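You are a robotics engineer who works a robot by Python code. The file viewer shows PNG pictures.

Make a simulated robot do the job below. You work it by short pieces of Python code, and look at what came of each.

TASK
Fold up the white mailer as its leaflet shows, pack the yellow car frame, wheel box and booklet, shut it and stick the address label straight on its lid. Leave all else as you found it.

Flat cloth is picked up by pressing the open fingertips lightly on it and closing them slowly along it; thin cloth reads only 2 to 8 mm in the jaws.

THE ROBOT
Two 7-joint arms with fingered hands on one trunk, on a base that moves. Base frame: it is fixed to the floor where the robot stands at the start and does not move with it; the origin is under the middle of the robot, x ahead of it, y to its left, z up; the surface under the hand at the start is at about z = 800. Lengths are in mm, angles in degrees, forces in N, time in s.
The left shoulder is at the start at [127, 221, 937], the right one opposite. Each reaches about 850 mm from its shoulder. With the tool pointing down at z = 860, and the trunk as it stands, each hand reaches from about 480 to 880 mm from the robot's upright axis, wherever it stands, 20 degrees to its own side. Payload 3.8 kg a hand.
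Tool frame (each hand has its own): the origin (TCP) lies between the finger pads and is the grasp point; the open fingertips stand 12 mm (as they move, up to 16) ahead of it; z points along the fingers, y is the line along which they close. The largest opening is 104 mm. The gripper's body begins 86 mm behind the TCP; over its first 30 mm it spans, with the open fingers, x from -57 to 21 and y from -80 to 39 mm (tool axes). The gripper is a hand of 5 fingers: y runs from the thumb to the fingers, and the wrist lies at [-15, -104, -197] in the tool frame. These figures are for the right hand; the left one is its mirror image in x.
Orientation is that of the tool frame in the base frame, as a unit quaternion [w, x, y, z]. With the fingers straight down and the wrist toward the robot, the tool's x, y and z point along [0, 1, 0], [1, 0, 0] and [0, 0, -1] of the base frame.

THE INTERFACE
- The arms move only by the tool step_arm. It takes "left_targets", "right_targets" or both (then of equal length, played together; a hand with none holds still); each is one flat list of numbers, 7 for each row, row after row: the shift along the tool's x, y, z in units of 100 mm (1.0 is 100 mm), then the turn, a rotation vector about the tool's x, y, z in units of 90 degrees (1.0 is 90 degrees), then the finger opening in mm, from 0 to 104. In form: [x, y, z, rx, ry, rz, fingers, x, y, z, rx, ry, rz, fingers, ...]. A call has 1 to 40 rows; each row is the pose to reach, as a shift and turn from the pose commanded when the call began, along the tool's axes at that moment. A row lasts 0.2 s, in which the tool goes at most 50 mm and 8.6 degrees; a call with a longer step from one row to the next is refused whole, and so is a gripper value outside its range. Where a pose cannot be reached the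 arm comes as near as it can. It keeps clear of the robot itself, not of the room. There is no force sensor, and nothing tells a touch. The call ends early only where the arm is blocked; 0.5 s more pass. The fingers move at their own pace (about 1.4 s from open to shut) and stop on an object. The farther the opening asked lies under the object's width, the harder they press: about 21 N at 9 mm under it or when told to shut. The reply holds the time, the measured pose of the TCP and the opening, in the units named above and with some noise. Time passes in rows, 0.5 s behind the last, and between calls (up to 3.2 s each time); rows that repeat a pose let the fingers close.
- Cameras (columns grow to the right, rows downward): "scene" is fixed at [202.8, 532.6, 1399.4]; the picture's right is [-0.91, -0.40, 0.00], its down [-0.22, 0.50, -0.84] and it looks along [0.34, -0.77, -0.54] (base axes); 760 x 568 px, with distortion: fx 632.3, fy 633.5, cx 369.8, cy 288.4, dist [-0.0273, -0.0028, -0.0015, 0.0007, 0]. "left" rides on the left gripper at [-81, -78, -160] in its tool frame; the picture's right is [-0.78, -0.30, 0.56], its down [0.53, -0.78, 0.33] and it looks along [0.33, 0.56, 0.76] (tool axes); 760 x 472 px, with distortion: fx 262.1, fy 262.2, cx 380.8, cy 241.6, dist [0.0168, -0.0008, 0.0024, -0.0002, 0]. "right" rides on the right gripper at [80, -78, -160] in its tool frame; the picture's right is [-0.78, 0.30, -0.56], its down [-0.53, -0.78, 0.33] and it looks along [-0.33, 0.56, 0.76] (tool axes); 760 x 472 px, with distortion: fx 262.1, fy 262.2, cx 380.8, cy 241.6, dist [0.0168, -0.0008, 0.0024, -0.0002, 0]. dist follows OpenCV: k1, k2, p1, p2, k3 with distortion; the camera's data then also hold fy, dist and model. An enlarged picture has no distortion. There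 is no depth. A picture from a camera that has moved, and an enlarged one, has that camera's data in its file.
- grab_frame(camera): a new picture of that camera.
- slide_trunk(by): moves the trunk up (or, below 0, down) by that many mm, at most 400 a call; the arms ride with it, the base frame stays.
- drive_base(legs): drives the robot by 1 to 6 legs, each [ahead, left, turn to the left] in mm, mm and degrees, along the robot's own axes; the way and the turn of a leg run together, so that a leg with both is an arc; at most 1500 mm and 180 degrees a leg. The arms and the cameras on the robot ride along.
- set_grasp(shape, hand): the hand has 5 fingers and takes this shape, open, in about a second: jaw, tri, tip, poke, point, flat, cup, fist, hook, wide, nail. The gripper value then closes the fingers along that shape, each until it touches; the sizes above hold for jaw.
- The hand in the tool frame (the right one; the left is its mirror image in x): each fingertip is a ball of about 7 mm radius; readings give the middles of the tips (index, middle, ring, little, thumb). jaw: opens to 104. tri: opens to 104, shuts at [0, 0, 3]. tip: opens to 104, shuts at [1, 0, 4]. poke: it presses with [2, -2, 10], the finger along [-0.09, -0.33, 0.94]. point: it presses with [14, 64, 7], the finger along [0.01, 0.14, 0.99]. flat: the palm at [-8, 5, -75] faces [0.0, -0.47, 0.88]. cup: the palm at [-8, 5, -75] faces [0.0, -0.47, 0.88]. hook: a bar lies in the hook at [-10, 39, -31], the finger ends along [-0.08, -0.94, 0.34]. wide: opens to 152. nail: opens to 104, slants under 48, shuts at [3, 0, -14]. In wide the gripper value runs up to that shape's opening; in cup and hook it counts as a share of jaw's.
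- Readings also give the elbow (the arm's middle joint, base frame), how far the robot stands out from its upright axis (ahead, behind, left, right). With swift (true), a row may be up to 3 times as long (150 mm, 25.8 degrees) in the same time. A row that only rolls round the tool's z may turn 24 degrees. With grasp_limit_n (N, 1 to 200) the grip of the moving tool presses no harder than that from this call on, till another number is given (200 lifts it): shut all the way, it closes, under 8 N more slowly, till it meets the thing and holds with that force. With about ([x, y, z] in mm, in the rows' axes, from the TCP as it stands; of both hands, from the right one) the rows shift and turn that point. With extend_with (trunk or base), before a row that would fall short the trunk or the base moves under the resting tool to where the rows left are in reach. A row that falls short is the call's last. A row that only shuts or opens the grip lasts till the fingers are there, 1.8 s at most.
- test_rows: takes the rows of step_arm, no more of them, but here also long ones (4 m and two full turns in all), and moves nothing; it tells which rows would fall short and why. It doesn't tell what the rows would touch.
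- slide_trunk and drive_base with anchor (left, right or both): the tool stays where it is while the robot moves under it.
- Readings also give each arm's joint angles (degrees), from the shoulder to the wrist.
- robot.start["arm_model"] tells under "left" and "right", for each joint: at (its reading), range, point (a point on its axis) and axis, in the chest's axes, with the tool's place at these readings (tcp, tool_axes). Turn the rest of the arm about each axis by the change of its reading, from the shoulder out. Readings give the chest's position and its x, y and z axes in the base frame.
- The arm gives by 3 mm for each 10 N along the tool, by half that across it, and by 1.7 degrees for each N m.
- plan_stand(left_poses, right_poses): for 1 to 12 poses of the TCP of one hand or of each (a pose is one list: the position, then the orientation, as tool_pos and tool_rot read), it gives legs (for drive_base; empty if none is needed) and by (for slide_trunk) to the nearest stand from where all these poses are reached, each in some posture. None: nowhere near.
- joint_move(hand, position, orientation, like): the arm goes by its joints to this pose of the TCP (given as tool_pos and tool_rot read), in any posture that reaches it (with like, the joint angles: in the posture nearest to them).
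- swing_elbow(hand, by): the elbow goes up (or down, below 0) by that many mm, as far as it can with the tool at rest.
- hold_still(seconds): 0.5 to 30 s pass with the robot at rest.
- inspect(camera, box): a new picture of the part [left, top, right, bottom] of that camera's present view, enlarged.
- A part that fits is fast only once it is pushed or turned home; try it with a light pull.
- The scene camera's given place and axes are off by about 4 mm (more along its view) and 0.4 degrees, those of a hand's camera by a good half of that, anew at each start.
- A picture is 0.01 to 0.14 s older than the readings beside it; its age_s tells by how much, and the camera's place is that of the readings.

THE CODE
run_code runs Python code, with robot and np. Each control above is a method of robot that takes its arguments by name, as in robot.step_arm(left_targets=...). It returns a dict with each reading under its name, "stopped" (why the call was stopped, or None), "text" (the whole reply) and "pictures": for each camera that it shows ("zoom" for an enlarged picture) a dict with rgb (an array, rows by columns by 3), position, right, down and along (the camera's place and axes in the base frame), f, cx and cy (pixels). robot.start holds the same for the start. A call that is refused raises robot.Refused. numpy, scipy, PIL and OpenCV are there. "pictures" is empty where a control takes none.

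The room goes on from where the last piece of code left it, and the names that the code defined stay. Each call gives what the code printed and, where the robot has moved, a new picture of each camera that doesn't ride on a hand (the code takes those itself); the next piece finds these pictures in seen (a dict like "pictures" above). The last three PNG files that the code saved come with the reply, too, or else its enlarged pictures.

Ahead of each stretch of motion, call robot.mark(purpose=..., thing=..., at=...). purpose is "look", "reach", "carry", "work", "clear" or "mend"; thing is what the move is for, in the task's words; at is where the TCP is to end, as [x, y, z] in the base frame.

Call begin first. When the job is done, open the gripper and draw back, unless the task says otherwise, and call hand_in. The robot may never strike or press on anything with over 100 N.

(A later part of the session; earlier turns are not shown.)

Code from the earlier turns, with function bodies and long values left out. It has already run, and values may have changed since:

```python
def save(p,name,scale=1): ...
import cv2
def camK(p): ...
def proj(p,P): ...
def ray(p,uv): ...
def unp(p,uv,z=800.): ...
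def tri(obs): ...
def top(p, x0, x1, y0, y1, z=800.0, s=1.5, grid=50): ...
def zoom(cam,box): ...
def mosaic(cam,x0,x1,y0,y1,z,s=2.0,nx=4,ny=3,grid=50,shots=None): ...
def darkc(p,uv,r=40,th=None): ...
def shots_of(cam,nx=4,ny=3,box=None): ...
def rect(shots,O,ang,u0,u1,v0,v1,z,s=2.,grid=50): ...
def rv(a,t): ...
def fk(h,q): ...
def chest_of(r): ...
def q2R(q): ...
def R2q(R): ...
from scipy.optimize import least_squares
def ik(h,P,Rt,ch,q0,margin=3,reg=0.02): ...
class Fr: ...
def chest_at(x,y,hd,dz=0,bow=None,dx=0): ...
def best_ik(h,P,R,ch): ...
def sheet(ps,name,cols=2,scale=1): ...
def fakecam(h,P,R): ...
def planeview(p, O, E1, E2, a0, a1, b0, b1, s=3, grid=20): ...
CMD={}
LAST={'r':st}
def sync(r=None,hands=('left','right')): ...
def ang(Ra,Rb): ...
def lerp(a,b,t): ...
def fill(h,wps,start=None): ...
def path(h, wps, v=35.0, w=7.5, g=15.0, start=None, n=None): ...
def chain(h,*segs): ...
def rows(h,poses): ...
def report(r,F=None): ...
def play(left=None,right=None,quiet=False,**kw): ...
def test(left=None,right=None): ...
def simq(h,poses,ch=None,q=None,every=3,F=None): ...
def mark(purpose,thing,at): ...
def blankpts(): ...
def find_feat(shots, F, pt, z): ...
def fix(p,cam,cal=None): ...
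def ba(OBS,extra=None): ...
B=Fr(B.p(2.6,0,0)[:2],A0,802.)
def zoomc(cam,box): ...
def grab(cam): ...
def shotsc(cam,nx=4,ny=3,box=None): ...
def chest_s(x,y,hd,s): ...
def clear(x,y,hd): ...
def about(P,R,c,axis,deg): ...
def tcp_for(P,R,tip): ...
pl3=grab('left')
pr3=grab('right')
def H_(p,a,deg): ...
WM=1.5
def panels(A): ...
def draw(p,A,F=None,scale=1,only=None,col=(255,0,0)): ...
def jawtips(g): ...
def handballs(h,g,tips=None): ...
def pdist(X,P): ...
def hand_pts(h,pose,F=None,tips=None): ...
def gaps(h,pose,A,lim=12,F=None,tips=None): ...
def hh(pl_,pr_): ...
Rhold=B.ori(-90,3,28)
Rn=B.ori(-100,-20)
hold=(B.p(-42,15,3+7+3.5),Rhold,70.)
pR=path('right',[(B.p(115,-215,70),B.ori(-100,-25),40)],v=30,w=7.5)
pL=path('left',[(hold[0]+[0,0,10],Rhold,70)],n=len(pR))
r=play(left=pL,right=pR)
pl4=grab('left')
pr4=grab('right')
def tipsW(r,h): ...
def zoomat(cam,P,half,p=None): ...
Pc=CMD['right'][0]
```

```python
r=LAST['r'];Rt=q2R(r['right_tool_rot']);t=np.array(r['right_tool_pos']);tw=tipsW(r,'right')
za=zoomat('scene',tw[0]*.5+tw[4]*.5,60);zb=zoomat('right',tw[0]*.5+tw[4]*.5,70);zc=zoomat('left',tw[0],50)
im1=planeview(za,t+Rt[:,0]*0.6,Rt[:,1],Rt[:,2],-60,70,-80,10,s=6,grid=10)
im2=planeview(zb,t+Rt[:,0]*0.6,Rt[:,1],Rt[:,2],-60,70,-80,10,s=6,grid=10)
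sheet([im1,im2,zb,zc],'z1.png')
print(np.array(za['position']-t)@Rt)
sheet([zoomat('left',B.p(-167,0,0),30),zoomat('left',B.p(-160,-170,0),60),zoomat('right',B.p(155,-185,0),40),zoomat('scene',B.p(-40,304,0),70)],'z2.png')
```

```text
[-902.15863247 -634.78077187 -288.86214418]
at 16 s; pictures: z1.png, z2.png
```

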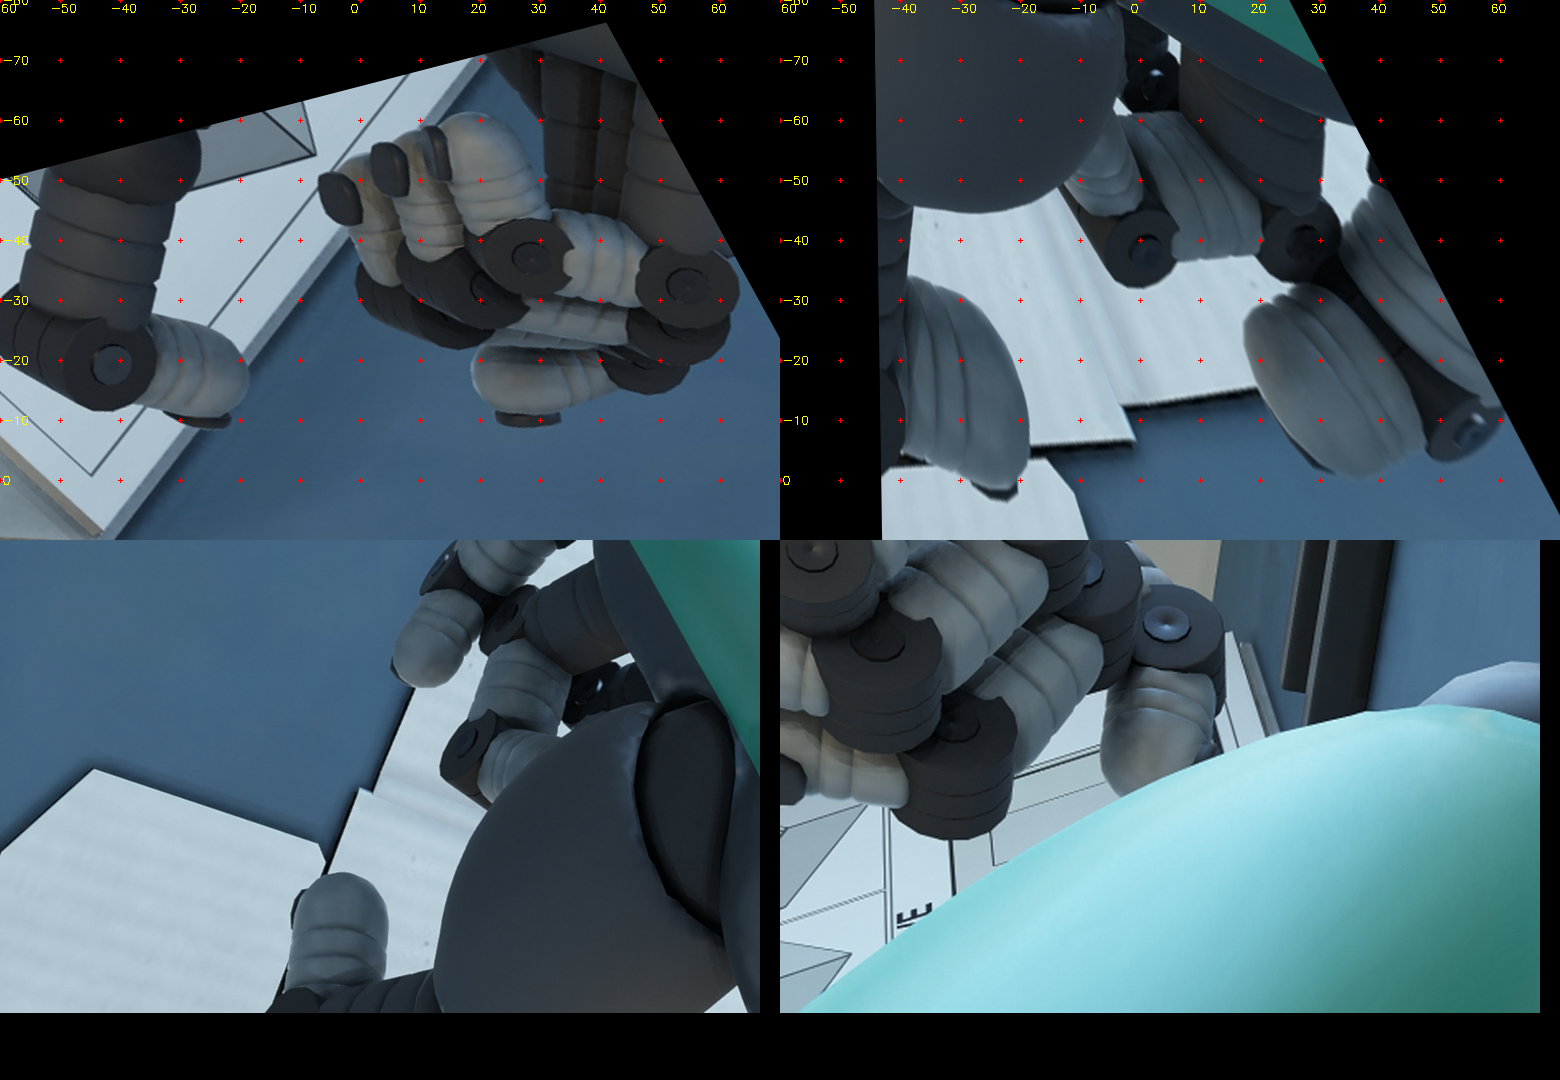

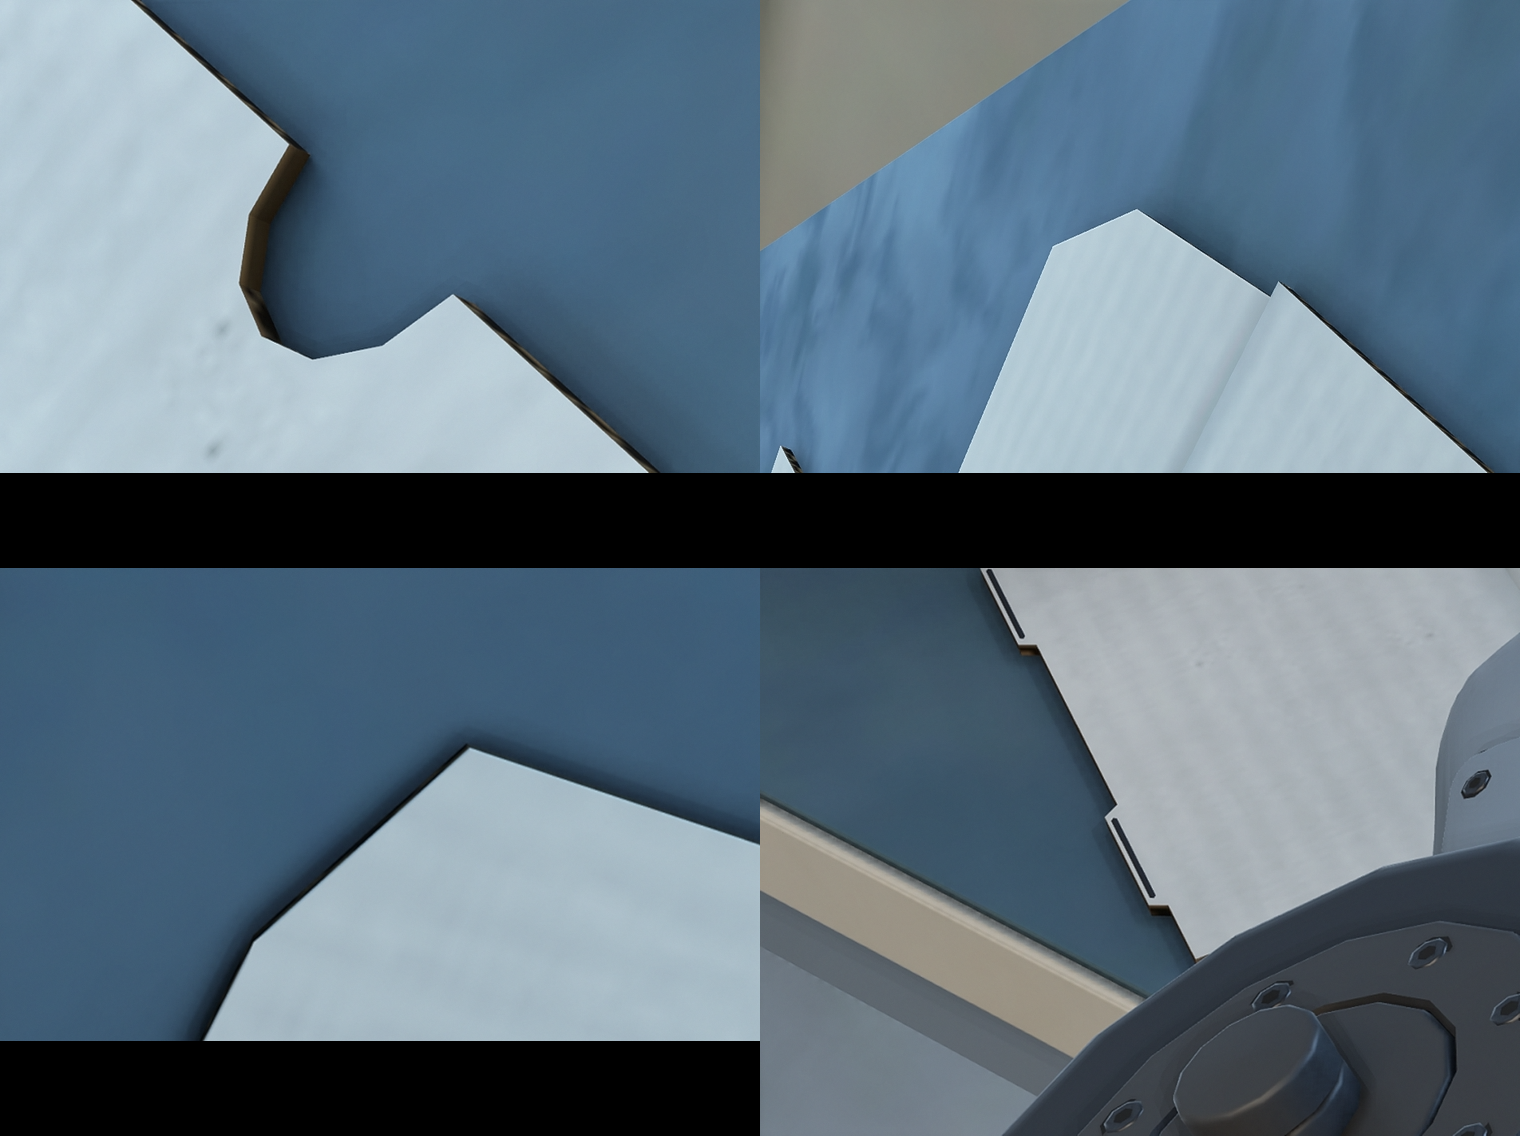

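```python
print(B.inv(tipsW(LAST['r'],'left')).round(1))
mark('work','white mailer',hold[0])
r=play(left=path('left',[(hold[0]+[0,0,-3],Rhold,70)],v=5));print(B.inv(tipsW(r,'left')).round(1),r['left_fingertips'])
```

```text
[[-44.6 -28.7  20.1]
 [-30.1 -28.5  27.5]
 [-17.2 -27.8  38.6]
 [-10.3 -30.   57.2]
 [-39.9  56.3  19.2]]
left uvw [-42.9  13.1  15. ] err [-0.9 -1.9  4.5] ang 0.4 open 70.8 q [66, 52, -70, 105, 86, -43, -64] elb [-383.  328.  215.]
right uvw [ 113.8 -213.4   72.8] err [-1.2  1.6  2.8] ang 0.3 open 40.4 q [80, 9, -41, 45, 32, -111, 125] elb [-193. -332.  239.]
[[-46.2 -29.2  11. ]
 [-31.7 -29.   18.4]
 [-18.9 -28.4  29.6]
 [-12.  -30.7  48.2]
 [-40.3  55.7  10.2]] [[-5.7, 42.1, 3.7], [10.6, 42.2, 4.0], [27.2, 42.1, 0.2], [42.0, 45.3, -12.9], [1.0, -42.8, 3.7]]
at 17 s; pictures: scene
```

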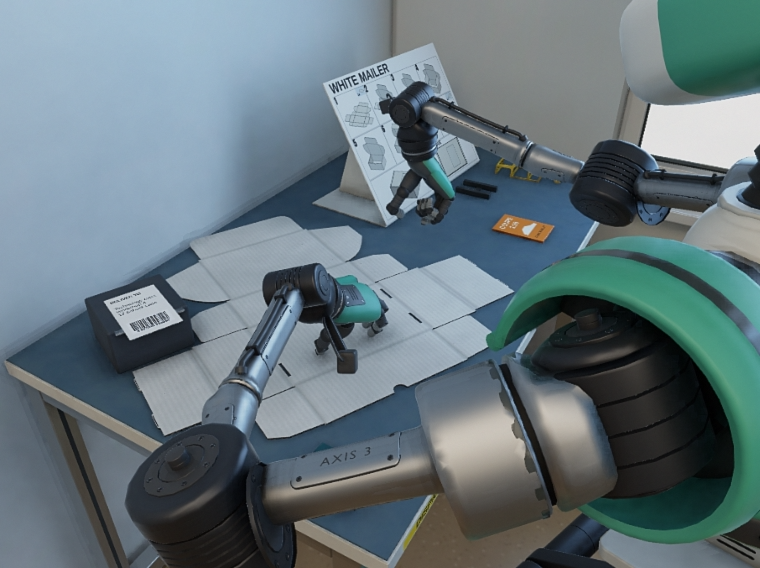

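```python
r=LAST['r'];ch=chest_of(r);q=np.array(r['right_joint angles'])
NI=np.array([0.6,26.5,-14.3]);NT=np.array([0.9,-28.7,-15.])
for yaw in(-90,-75,-60,-40):
    for pit in(-8,-15):
        R=B.ori(yaw,pit);P=tcp_for(B.p(135,-200,8.5),R,NI);o=ik('right',P,R,ch,q,margin=1);print(yaw,pit,o[0].round(),round(o[1],1),round(o[2],1))
```

```text
-90 -8 [ 86. -11. -57.  11.  27. -92. 117.] 14.8 4.7
-90 -15 [ 87.  -9. -54.  11.  31. -90. 115.] 9.9 3.1
-75 -8 [ 86. -11. -55.  11.  23. -89. 104.] 2.7 0.8
-75 -15 [ 87.  -9. -50.  12.  25. -89. 101.] 0.6 0.2
-60 -8 [ 77.   3. -58.  41.  24. -95.  96.] 0.0 0.0
-60 -15 [ 78.   4. -54.  39.  28. -94.  93.] 0.0 0.0
-40 -8 [ 73.  13. -60.  59.  27. -91.  82.] 0.0 0.0
-40 -15 [ 74.  12. -56.  54.  32. -91.  77.] 0.0 0.0
at 17 s; pictures: none, as the robot has not moved
```

```python
Rs=B.ori(-65,-9)
def at(tipP,R,tip,g): return (tcp_for(B.p(tipP),R,tip),R,g)
mark('reach','white mailer',at((132,-197,8),Rs,NI,40)[0])
pR=chain('right',([at((134,-212,20),Rs,NI,40)],dict(v=18,w=6)),([at((134,-209,7),Rs,NI,40)],dict(v=6)))
r=play(right=pR);print(B.inv(tipsW(r,'right')).round(1),r['right_fingertips'])
tw=tipsW(r,'right');sheet([zoomat('right',tw[0],40),zoomat('scene',tw[0],70),zoomat('left',tw[0],50)],'z1.png')
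```

```text
left uvw [-42.4  14.1  13.4] err [-0.4 -0.9  2.9] ang 0.6 open 69.0 q [66, 52, -70, 105, 86, -43, -64] elb [-378.  330.  212.]
right uvw [ 119.6 -183.4   -1.6] err [-1.9  0.1  1.4] ang 0.1 open 40.4 q [77, 3, -56, 40, 23, -96, 99] elb [-203. -298.  218.]
[[ 132.1 -209.     8.4]
 [ 112.4 -190.    45.6]
 [  98.2 -196.    54. ]
 [  87.3 -201.1   60.9]
 [ 110.4 -159.9   17.7]] [[0.6, 26.5, -14.3], [-9.2, -4.5, -47.1], [-24.7, -6.3, -55.3], [-36.7, -7.4, -62.1], [1.6, -27.9, -15.1]]
at 19 s; pictures: scene, z1.png
```

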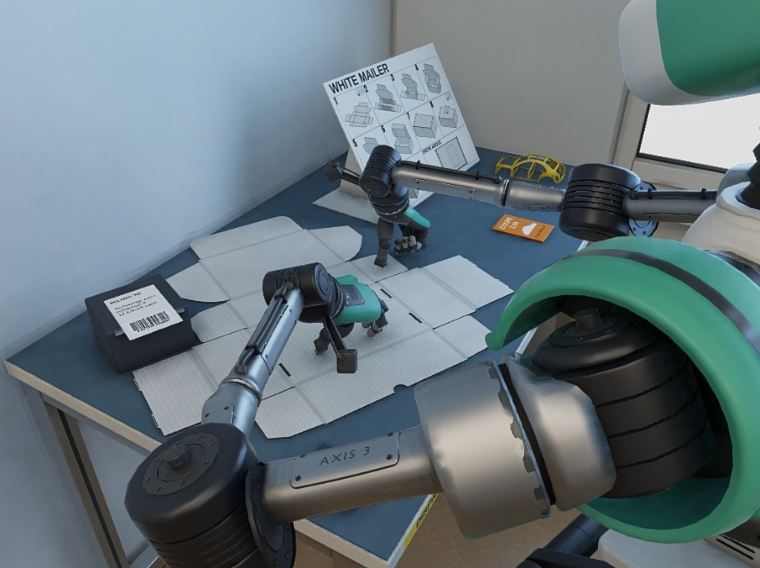

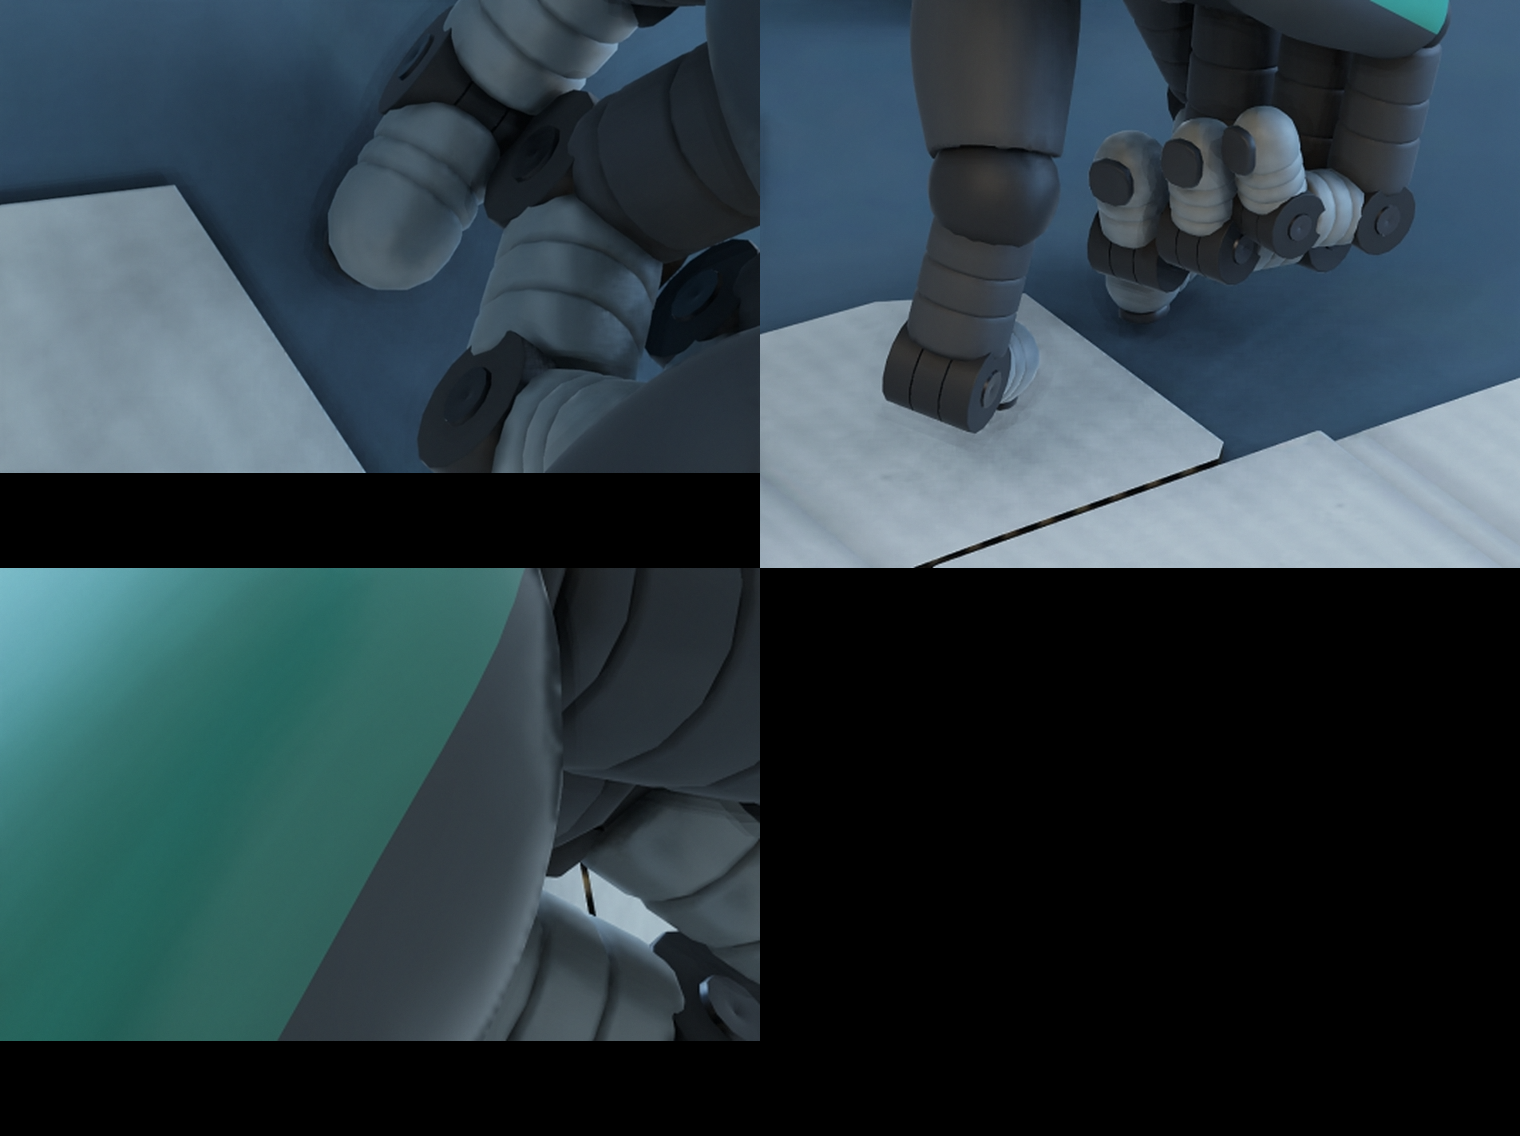

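```python
mark('work','white mailer',at((132,-194,6.5),Rs,NI,40)[0])
r=play(right=path('right',[at((133,-204,6.5),Rs,NI,40),at((132,-194,6.5),Rs,NI,40)],v=4));print(B.inv(tipsW(r,'right')).round(1),r['right_fingertips'])
tw=tipsW(r,'right');sheet([zoomat('right',tw[0],40),zoomat('scene',tw[0],60),draw(grab('right'),{}),draw(grab('left'),{})],'z1.png')
```

```text
left uvw [-42.2  13.8  13.7] err [-0.2 -1.2  3.2] ang 0.7 open 71.2 q [66, 52, -70, 105, 86, -43, -64] elb [-380.  331.  213.]
right uvw [ 119.1 -170.2   -2.2] err [-0.3 -1.7  1.3] ang 0.2 open 42.8 q [78, 0, -56, 36, 23, -96, 100] elb [-203. -284.  223.]
[[ 133.1 -197.8    7. ]
 [ 111.9 -176.6   45. ]
 [  97.7 -182.7   53.4]
 [  86.8 -187.7   60.3]
 [ 110.  -146.6   17. ]] [[1.1, 29.1, -13.8], [-9.2, -4.5, -47.1], [-24.7, -6.3, -55.3], [-36.7, -7.4, -62.1], [1.6, -27.9, -15.1]]
at 20 s; pictures: scene, z1.png
```

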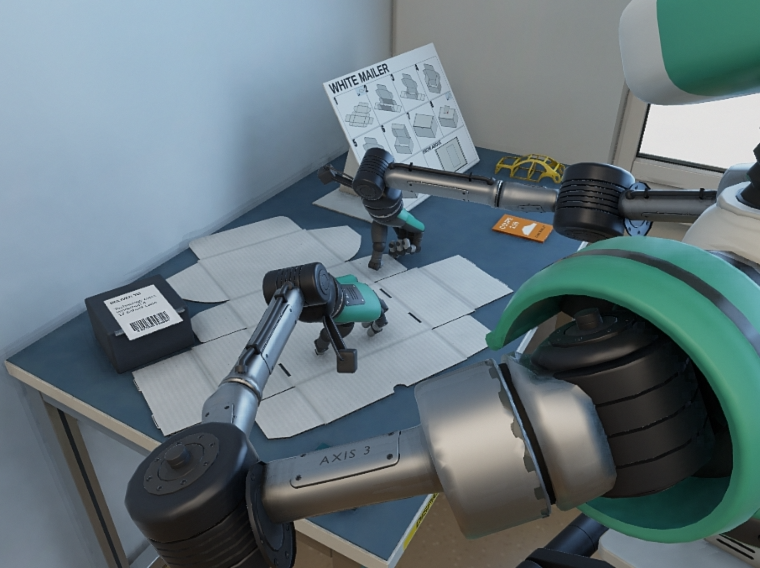

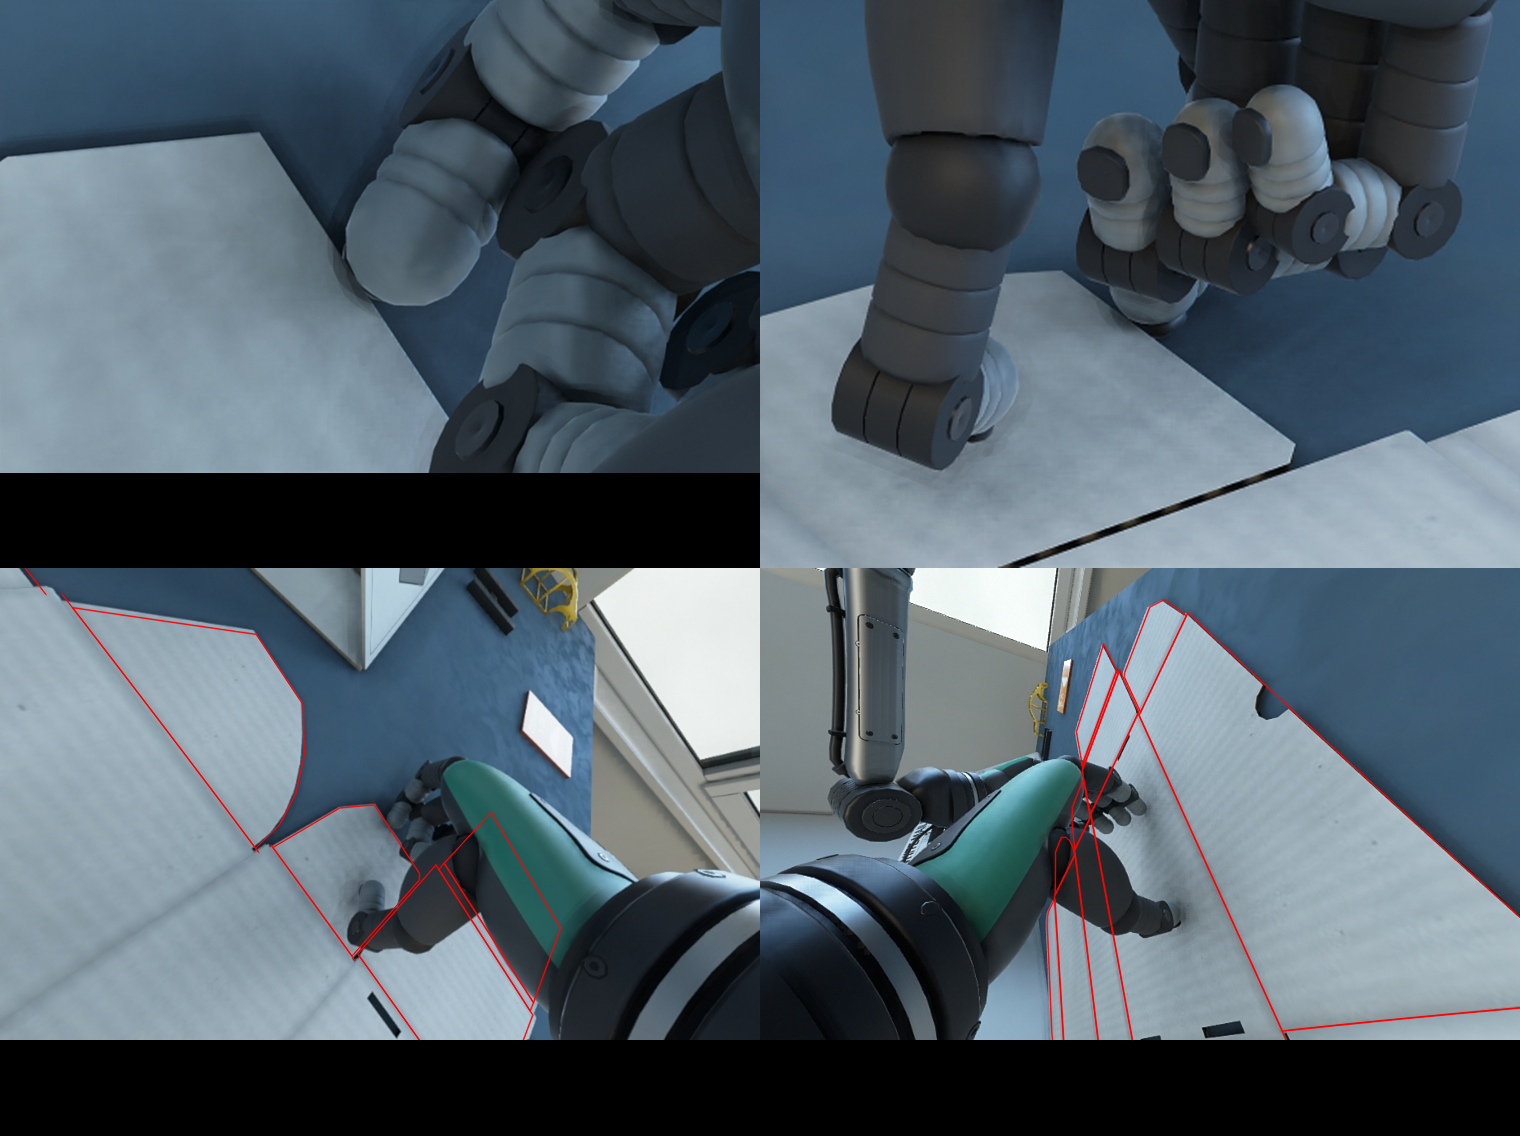

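```python
def earpt(th,R=69.,u=132): 
    t=np.radians(th);return (u,-120.5-R*np.cos(t)-4.2*np.cos(t*.6),6.5+R*np.sin(t)+2*np.sin(t))
r=play(right=path('right',[at(earpt(t),Rs,NI,40) for t in(5,10,15,20,25,30)],v=5));print(B.inv(tipsW(r,'right')).round(1),r['right_fingertips'])
tw=tipsW(r,'right');sheet([zoomat('right',tw[0],50),zoomat('scene',tw[0],80),draw(grab('right'),{'KR':30}),draw(grab('left'),{'KR':30})],'z1.png')
```

```text
left uvw [-42.6  15.1  14.5] err [-0.6  0.1  4. ] ang 0.7 open 70.5 q [66, 52, -70, 105, 86, -43, -64] elb [-380.  330.  214.]
right uvw [ 118.4 -158.7   32.4] err [-1.   0.   0.4] ang 0.1 open 40.3 q [81, 0, -55, 38, 23, -100, 99] elb [-195. -284.  235.]
[[ 132.5 -184.1   42.2]
 [ 111.3 -165.3   79.6]
 [  97.  -171.4   88. ]
 [  86.1 -176.5   94.9]
 [ 109.1 -135.2   51.7]] [[2.0, 27.1, -14.2], [-9.2, -4.5, -47.1], [-24.7, -6.3, -55.3], [-36.7, -7.4, -62.1], [1.6, -27.9, -15.1]]
at 22 s; pictures: scene, z1.png
```

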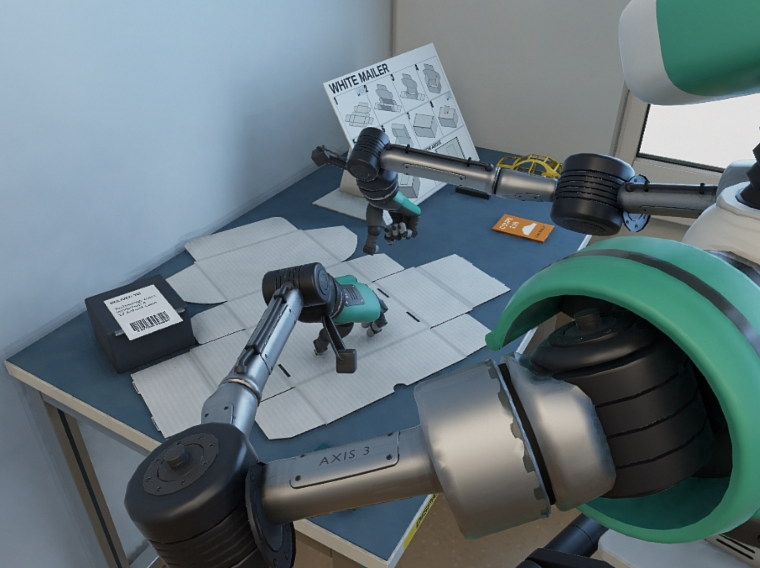

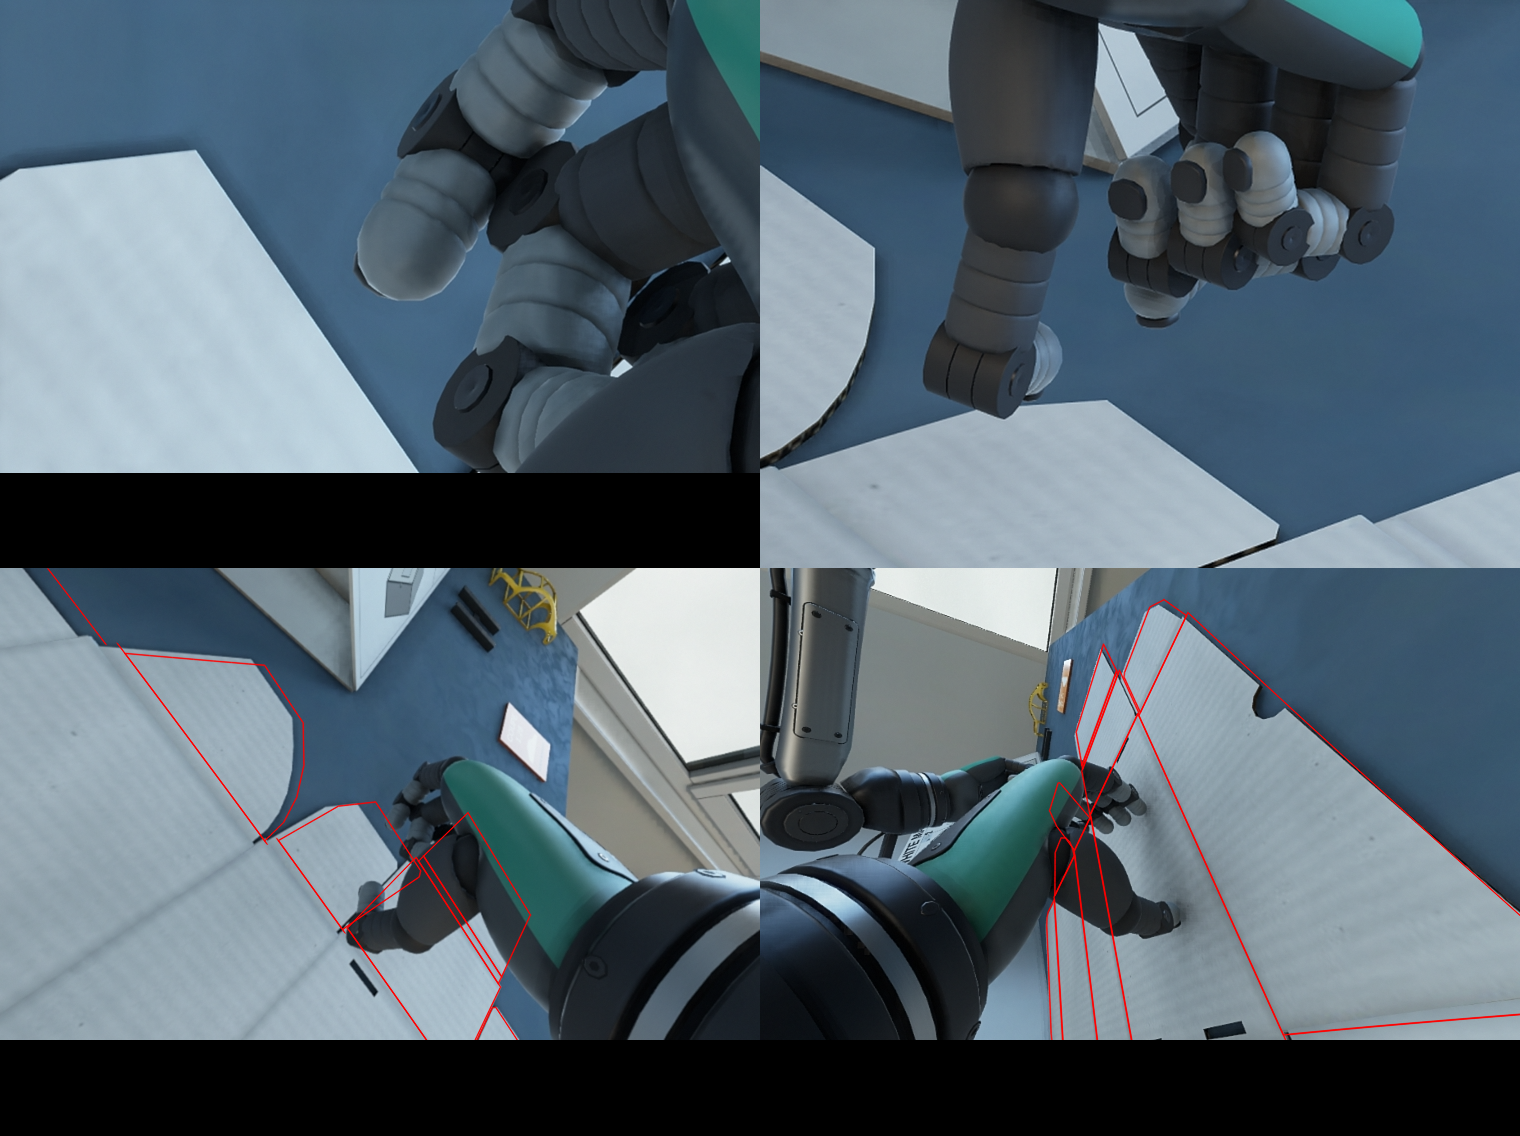

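```python
from scipy.ndimage import map_coordinates, gaussian_filter
FREE={'F':[1],'FL':[1,2,3],'FR':[1,2,3],'KL':[1,2,3],'KR':[1,2,3],'IL':[1,2,3],'IR':[1,2,3],'WL':[1,2,3,4,5],'WR':[1,2,3,4,5],'T':[0,1,2,3,4,5,6]}
def edge_pts(A,names,step=8):
    o=[]
    PP=panels(A)
    for n in names:
        P=PP[n];nr=np.cross(P[1]-P[0],P[2]-P[1]);nr/=np.linalg.norm(nr);sgn=np.sign(np.cross(*(lambda Q:(Q[1]-Q[0],Q[2]-Q[1]))(panels({})[n]))[2]) if n not in SG else SG[n];SG[n]=sgn
        for e in FREE[n]:
            a,b=P[e],P[(e+1)%len(P)];L=np.linalg.norm(b-a);k=max(2,int(L/step));t=(b-a)/L;out=np.cross(t,nr)
            for s_ in (np.arange(k)+.5)/k: o.append(np.r_[a+(b-a)*s_+nr*sgn*1.7,t,out])
    return np.array(o)
SG={}
def fit(pics,A,F,names=None,free=(),rngs=(9,4,2),pose=True,show=False):
    names=names or list(FREE);A=dict(A);x=np.r_[F.O[:2],F.ang,[A.get(k,0) for k in free]];x0=x.copy()
    G=[gaussian_filter(p['rgb'].astype(float)[...,0],0.7) for p in pics]
    def st_(x): return Fr(x[:2],x[2],F.O[2]),{**A,**dict(zip(free,x[3:]))}
    for rg in rngs:
        F2,A2=st_(x);E=edge_pts(A2,names);obs=[]
        for p,g in zip(pics,G):
            P=F2.p(E[:,:3]);uv=proj(p,P);tt=proj(p,P+E[:,3:6]@F2.R.T)-uv;oo=proj(p,P+E[:,6:9]@F2.R.T)-uv
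            n=np.c_[tt[:,1],-tt[:,0]];n/=np.linalg.norm(n,axis=1)[:,None]+1e-9;sc=(n*oo).sum(1);n*=np.sign(sc)[:,None]
            ppm=p['f']/np.linalg.norm(P-p['position'],axis=1);h,w=g.shape
            ok=(uv[:,0]>5)&(uv[:,0]<w-5)&(uv[:,1]>5)&(uv[:,1]<h-5)
            for i in np.nonzero(ok)[0]:
                R_=max(2.5,rg*ppm[i]);s_=np.arange(-R_-2,R_+2,.25);Q=uv[i]+s_[:,None]*n[i];v=map_coordinates(g,[Q[:,1],Q[:,0]],order=1,mode='nearest')
                d=v[:-8]-v[8:];j=d.argmax()
                if d[j]>30 and 0<j<len(d)-1 and v[j]>95: obs.append((p,i,Q[j+4],n[i],ppm[i]))
        grp={}
        for p,i,q_,n,m in obs: grp.setdefault(id(p),(p,[]))[1].append(np.r_[i,q_,n,m])
        grp=[(p,np.array(l)) for p,l in grp.values()]
        def f(x):
            F2,A2=st_(x);P=F2.p(edge_pts(A2,names)[:,:3])
            return np.concatenate([((proj(p,P[l[:,0].astype(int)])-l[:,1:3])*l[:,3:5]).sum(1)/l[:,5] for p,l in grp]+[(x-x0)[:3]*(.02 if pose else 100),(x-x0)[3:]*.02])
        s=least_squares(f,x,loss='cauchy',f_scale=max(.7,rg/4));x=s.x
    F2,A2=st_(x);print('fit n',len(obs),'med %.2f'%np.median(np.abs(s.fun)),'shift',F.inv(F2.O).round(1)[:2],'ang %.2f (%+.2f)'%(F2.ang,F2.ang-F.ang),{k:round(A2[k],1) for k in free})
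    return F2,A2
B0=B
a,b,c=grab('right'),grab('left'),grab('scene')
for p in(pr3,pl3,pr4):fit([p],{},B0)
for p in(a,b,c):fit([p],{},B0)
B,_=fit([a,b,c],{},B0);fit([a,c],{},B,free=['KR','K','D'],pose=False)
sheet([draw(a,{}),draw(b,{}),draw(c,{})],'z1.png')
```

```text
fit n 173 med 0.67 shift [2.  0.2] ang -33.21 (+0.09) {}
fit n 106 med 0.35 shift [ 1.5 -3.1] ang -33.21 (+0.09) {}
fit n 54 med 0.25 shift [0.9 0.3] ang -33.23 (+0.07) {}
fit n 52 med 0.41 shift [1.8 1.6] ang -31.99 (+1.31) {}
fit n 103 med 0.25 shift [ 1.4 -0.5] ang -32.17 (+1.13) {}
fit n 226 med 0.55 shift [2.3 2.4] ang -32.16 (+1.14) {}
fit n 379 med 0.58 shift [1.6 2. ] ang -32.14 (+1.16) {}
fit n 277 med 0.41 shift [0. 0.] ang -32.01 (+0.12) {'KR': np.float64(0.4), 'K': np.float64(0.7), 'D': np.float64(-0.5)}
at 22 s; pictures: z1.png
```

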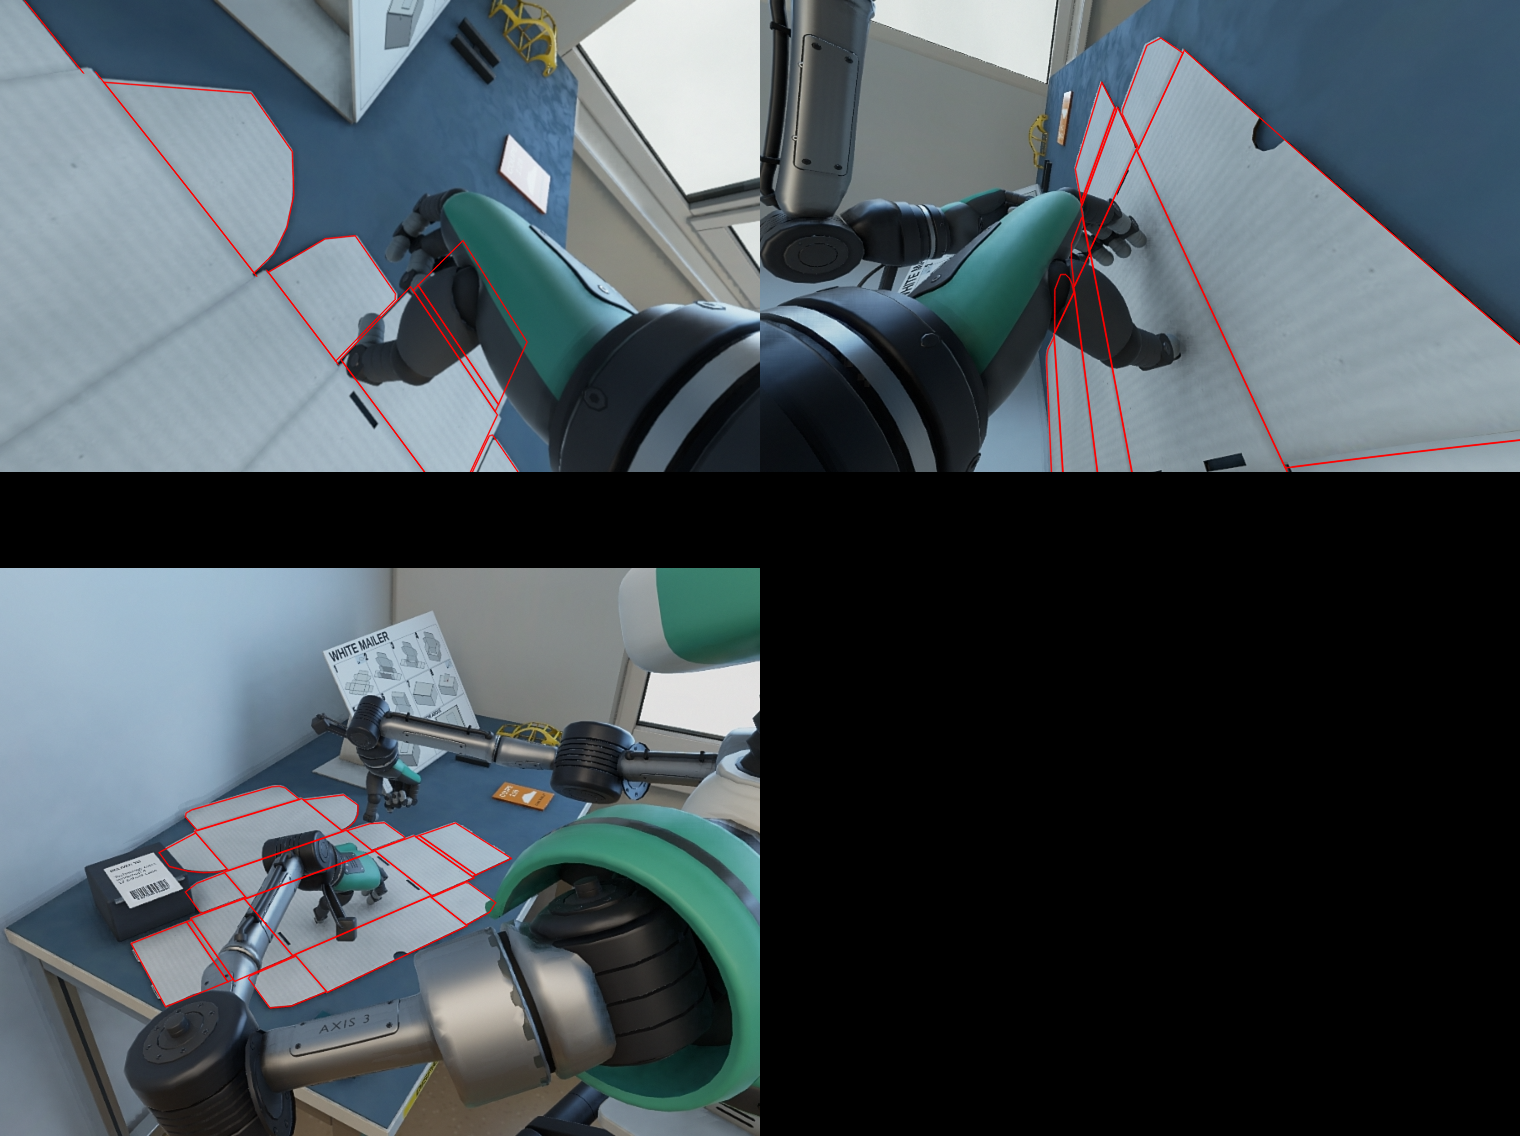

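```python
Rs=B.ori(-33,-9);cm=np.array([155.7,-182.3,0]);nn=np.array([.89,-.455,0])
mark('mend','white mailer',at(cm+nn*3.5+[0,0,6],Rs,NI,40)[0])
pR=chain('right',([at(cm+nn*13+[0,0,22],Rs,NI,40)],dict(v=15,w=7)),([at(cm+nn*11+[0,0,6],Rs,NI,40)],dict(v=6)),([at(cm+nn*3.5+[0,0,6],Rs,NI,40)],dict(v=4)))
r=play(right=pR);print(B.inv(tipsW(r,'right')).round(1)[[0,4]],r['right_fingertips'])
tw=tipsW(r,'right');z1=zoomat('right',tw[0],30);z2=zoomat('scene',tw[0],55)
r=play(right=[(CMD['right'][0],Rs,0.)]*2,grasp_limit_n=6);print(B.inv(tipsW(r,'right')).round(1)[[0,4]],r['right_fingertips'])
sheet([z1,z2,zoomat('right',tw[0],30),zoomat('scene',tw[0],55)],'z1.png')
fit([grab('right'),grab('scene')],{},B,free=['KR']);
```

```text
left uvw [-43.8  14.4  14.5] err [-0.4  0.5  4. ] ang 0.7 open 69.2 q [66, 52, -70, 105, 86, -43, -64] elb [-375.  335.  214.]
right uvw [ 134.8 -168.8   -3.5] err [0.2 0.1 0.5] ang 0.3 open 41.5 q [76, 8, -58, 47, 28, -83, 71] elb [-208. -324.  212.]
[[ 161.7 -182.9    5.5]
 [ 114.4 -153.8   15.7]] [[2.7, 28.5, -13.5], [-9.2, -4.5, -47.1], [-24.7, -6.3, -55.3], [-36.7, -7.4, -62.1], [1.6, -27.9, -15.1]]
left uvw [-45.5  13.   15.4] err [-2.2 -0.9  4.9] ang 0.6 open 69.6 q [66, 52, -70, 105, 86, -43, -64] elb [-375.  335.  214.]
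right uvw [ 134.2 -168.6   -3.9] err [-0.4  0.3  0.1] ang 0.1 open 0.0 q [76, 8, -58, 47, 28, -83, 71] elb [-209. -323.  214.]
[[ 142.6 -169.6    7.5]
 [ 130.2 -163.2   12.5]] [[3.7, 5.7, -12.4], [-7.5, -4.3, -46.5], [-24.9, -6.5, -55.9], [-35.9, -7.4, -61.7], [2.4, -8.8, -15.2]]
fit n 272 med 0.53 shift [-5.4  2.3] ang -34.06 (-1.92) {'KR': np.float64(0.8)}
at 30 s; pictures: scene, z1.png
```

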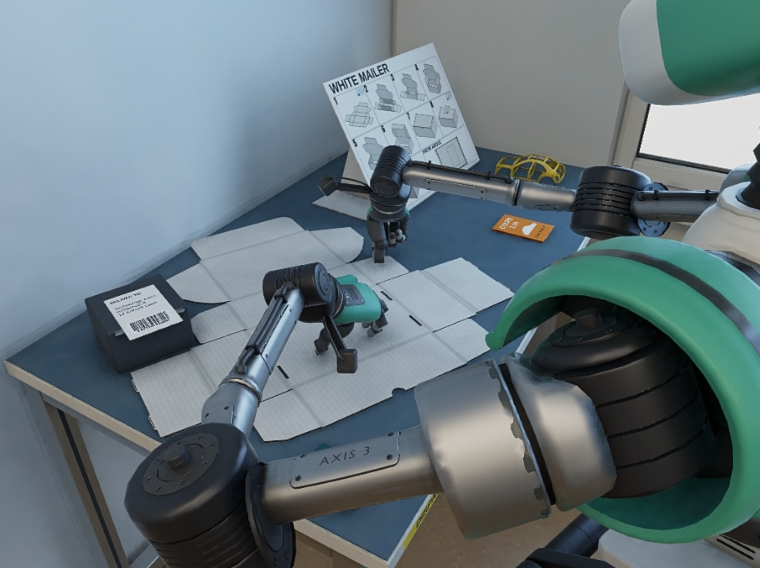

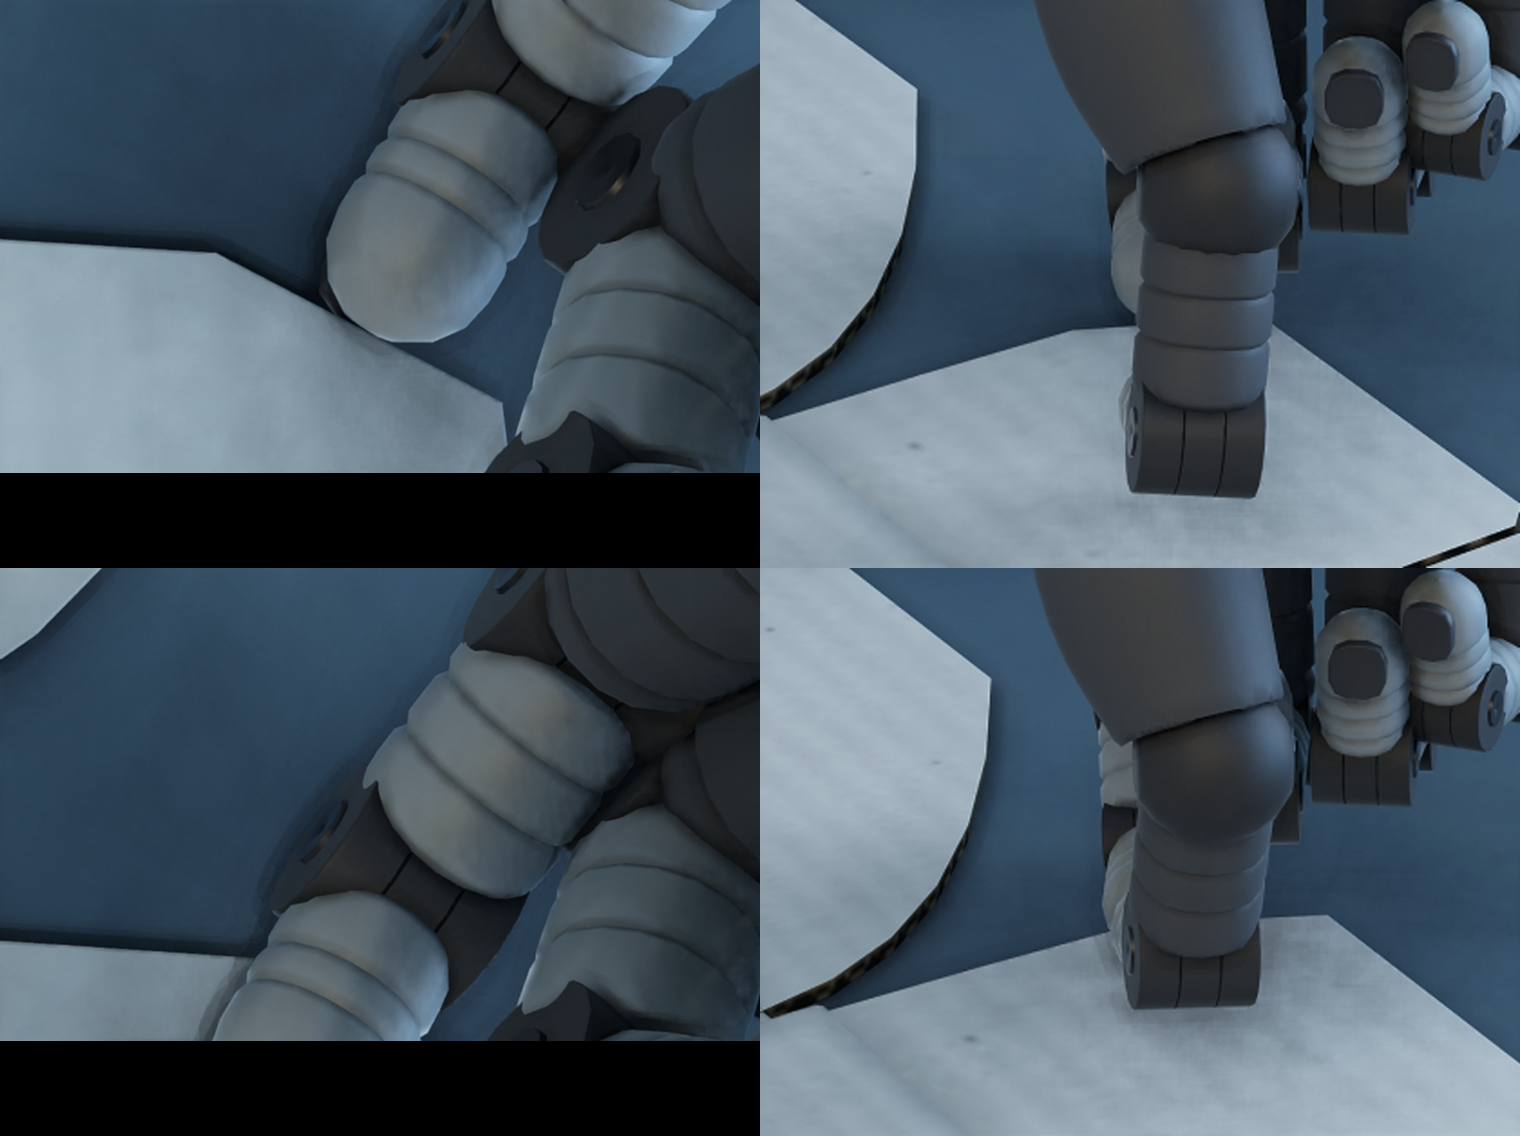

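```python
r=LAST['r'];tw=tipsW(r,'right');a,b,c=grab('right'),grab('left'),grab('scene')
B,_=fit([a,b,c],{},B)
for p,n in((a,'r'),(b,'l')):
    for dz in(-6,-4,-2,0,2,4):
        print(n,dz,end=' ');fit([p],{},Fr(B.O[:2],B.ang,802+dz))
z1=zoomat('right',tw[0],30);z2=zoomat('left',tipsW(r,'left')[0],25);z3=zoomat('left',tipsW(r,'left')[4],25)
def circ(p,P,rad=7,col=(0,255,0)):
    im=p['rgb'].copy()
    for X in np.atleast_2d(P):
        uv=proj(p,X);d=np.linalg.norm(X-p['position']);v=(X-p['position'])/d;e1=np.cross(v,[0,0,1]);e1/=np.linalg.norm(e1);e2=np.cross(v,e1)
        t=np.linspace(0,2*np.pi,40);C=proj(p,X+rad*(np.outer(np.cos(t),e1)+np.outer(np.sin(t),e2)))
        cv2.polylines(im,[(C*16).astype(np.int32)],True,col,1,cv2.LINE_AA,4)
    return dict(p,rgb=im)
sheet([draw(circ(z1,tw[[0,4]]),{}),circ(z2,tipsW(r,'left')),circ(z3,tipsW(r,'left')),circ(zoomat('scene',tw[0],55),tw[[0,1,4]])],'z1.png')
```

```text
fit n 376 med 0.88 shift [-6.   1.9] ang -34.02 (-1.88) {}
r -6 fit n 29 med 0.28 shift [6.5 5.8] ang -35.97 (-1.94) {}
r -4 fit n 38 med 0.54 shift [5.4 4.7] ang -35.55 (-1.53) {}
r -2 fit n 42 med 0.56 shift [4.2 3.9] ang -35.09 (-1.07) {}
r 0 fit n 44 med 0.33 shift [0.7 0.1] ang -33.91 (+0.11) {}
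r 2 fit n 44 med 0.38 shift [0.6 2.6] ang -34.17 (-0.15) {}
r 4 fit n 36 med 0.27 shift [-0.9  5.3] ang -34.36 (-0.34) {}
l -6 fit n 77 med 0.79 shift [  0.6 -26.5] ang -33.79 (+0.23) {}
l -4 fit n 101 med 1.45 shift [  0.6 -19.1] ang -33.42 (+0.60) {}
l -2 fit n 104 med 0.87 shift [ -0.1 -10.7] ang -33.79 (+0.23) {}
l 0 fit n 103 med 0.39 shift [-0.5 -5.2] ang -33.97 (+0.05) {}
l 2 fit n 102 med 0.42 shift [-0.9  0.2] ang -34.19 (-0.17) {}
l 4 fit n 103 med 0.80 shift [-1.2  6.1] ang -34.21 (-0.19) {}
at 30 s; pictures: z1.png
```

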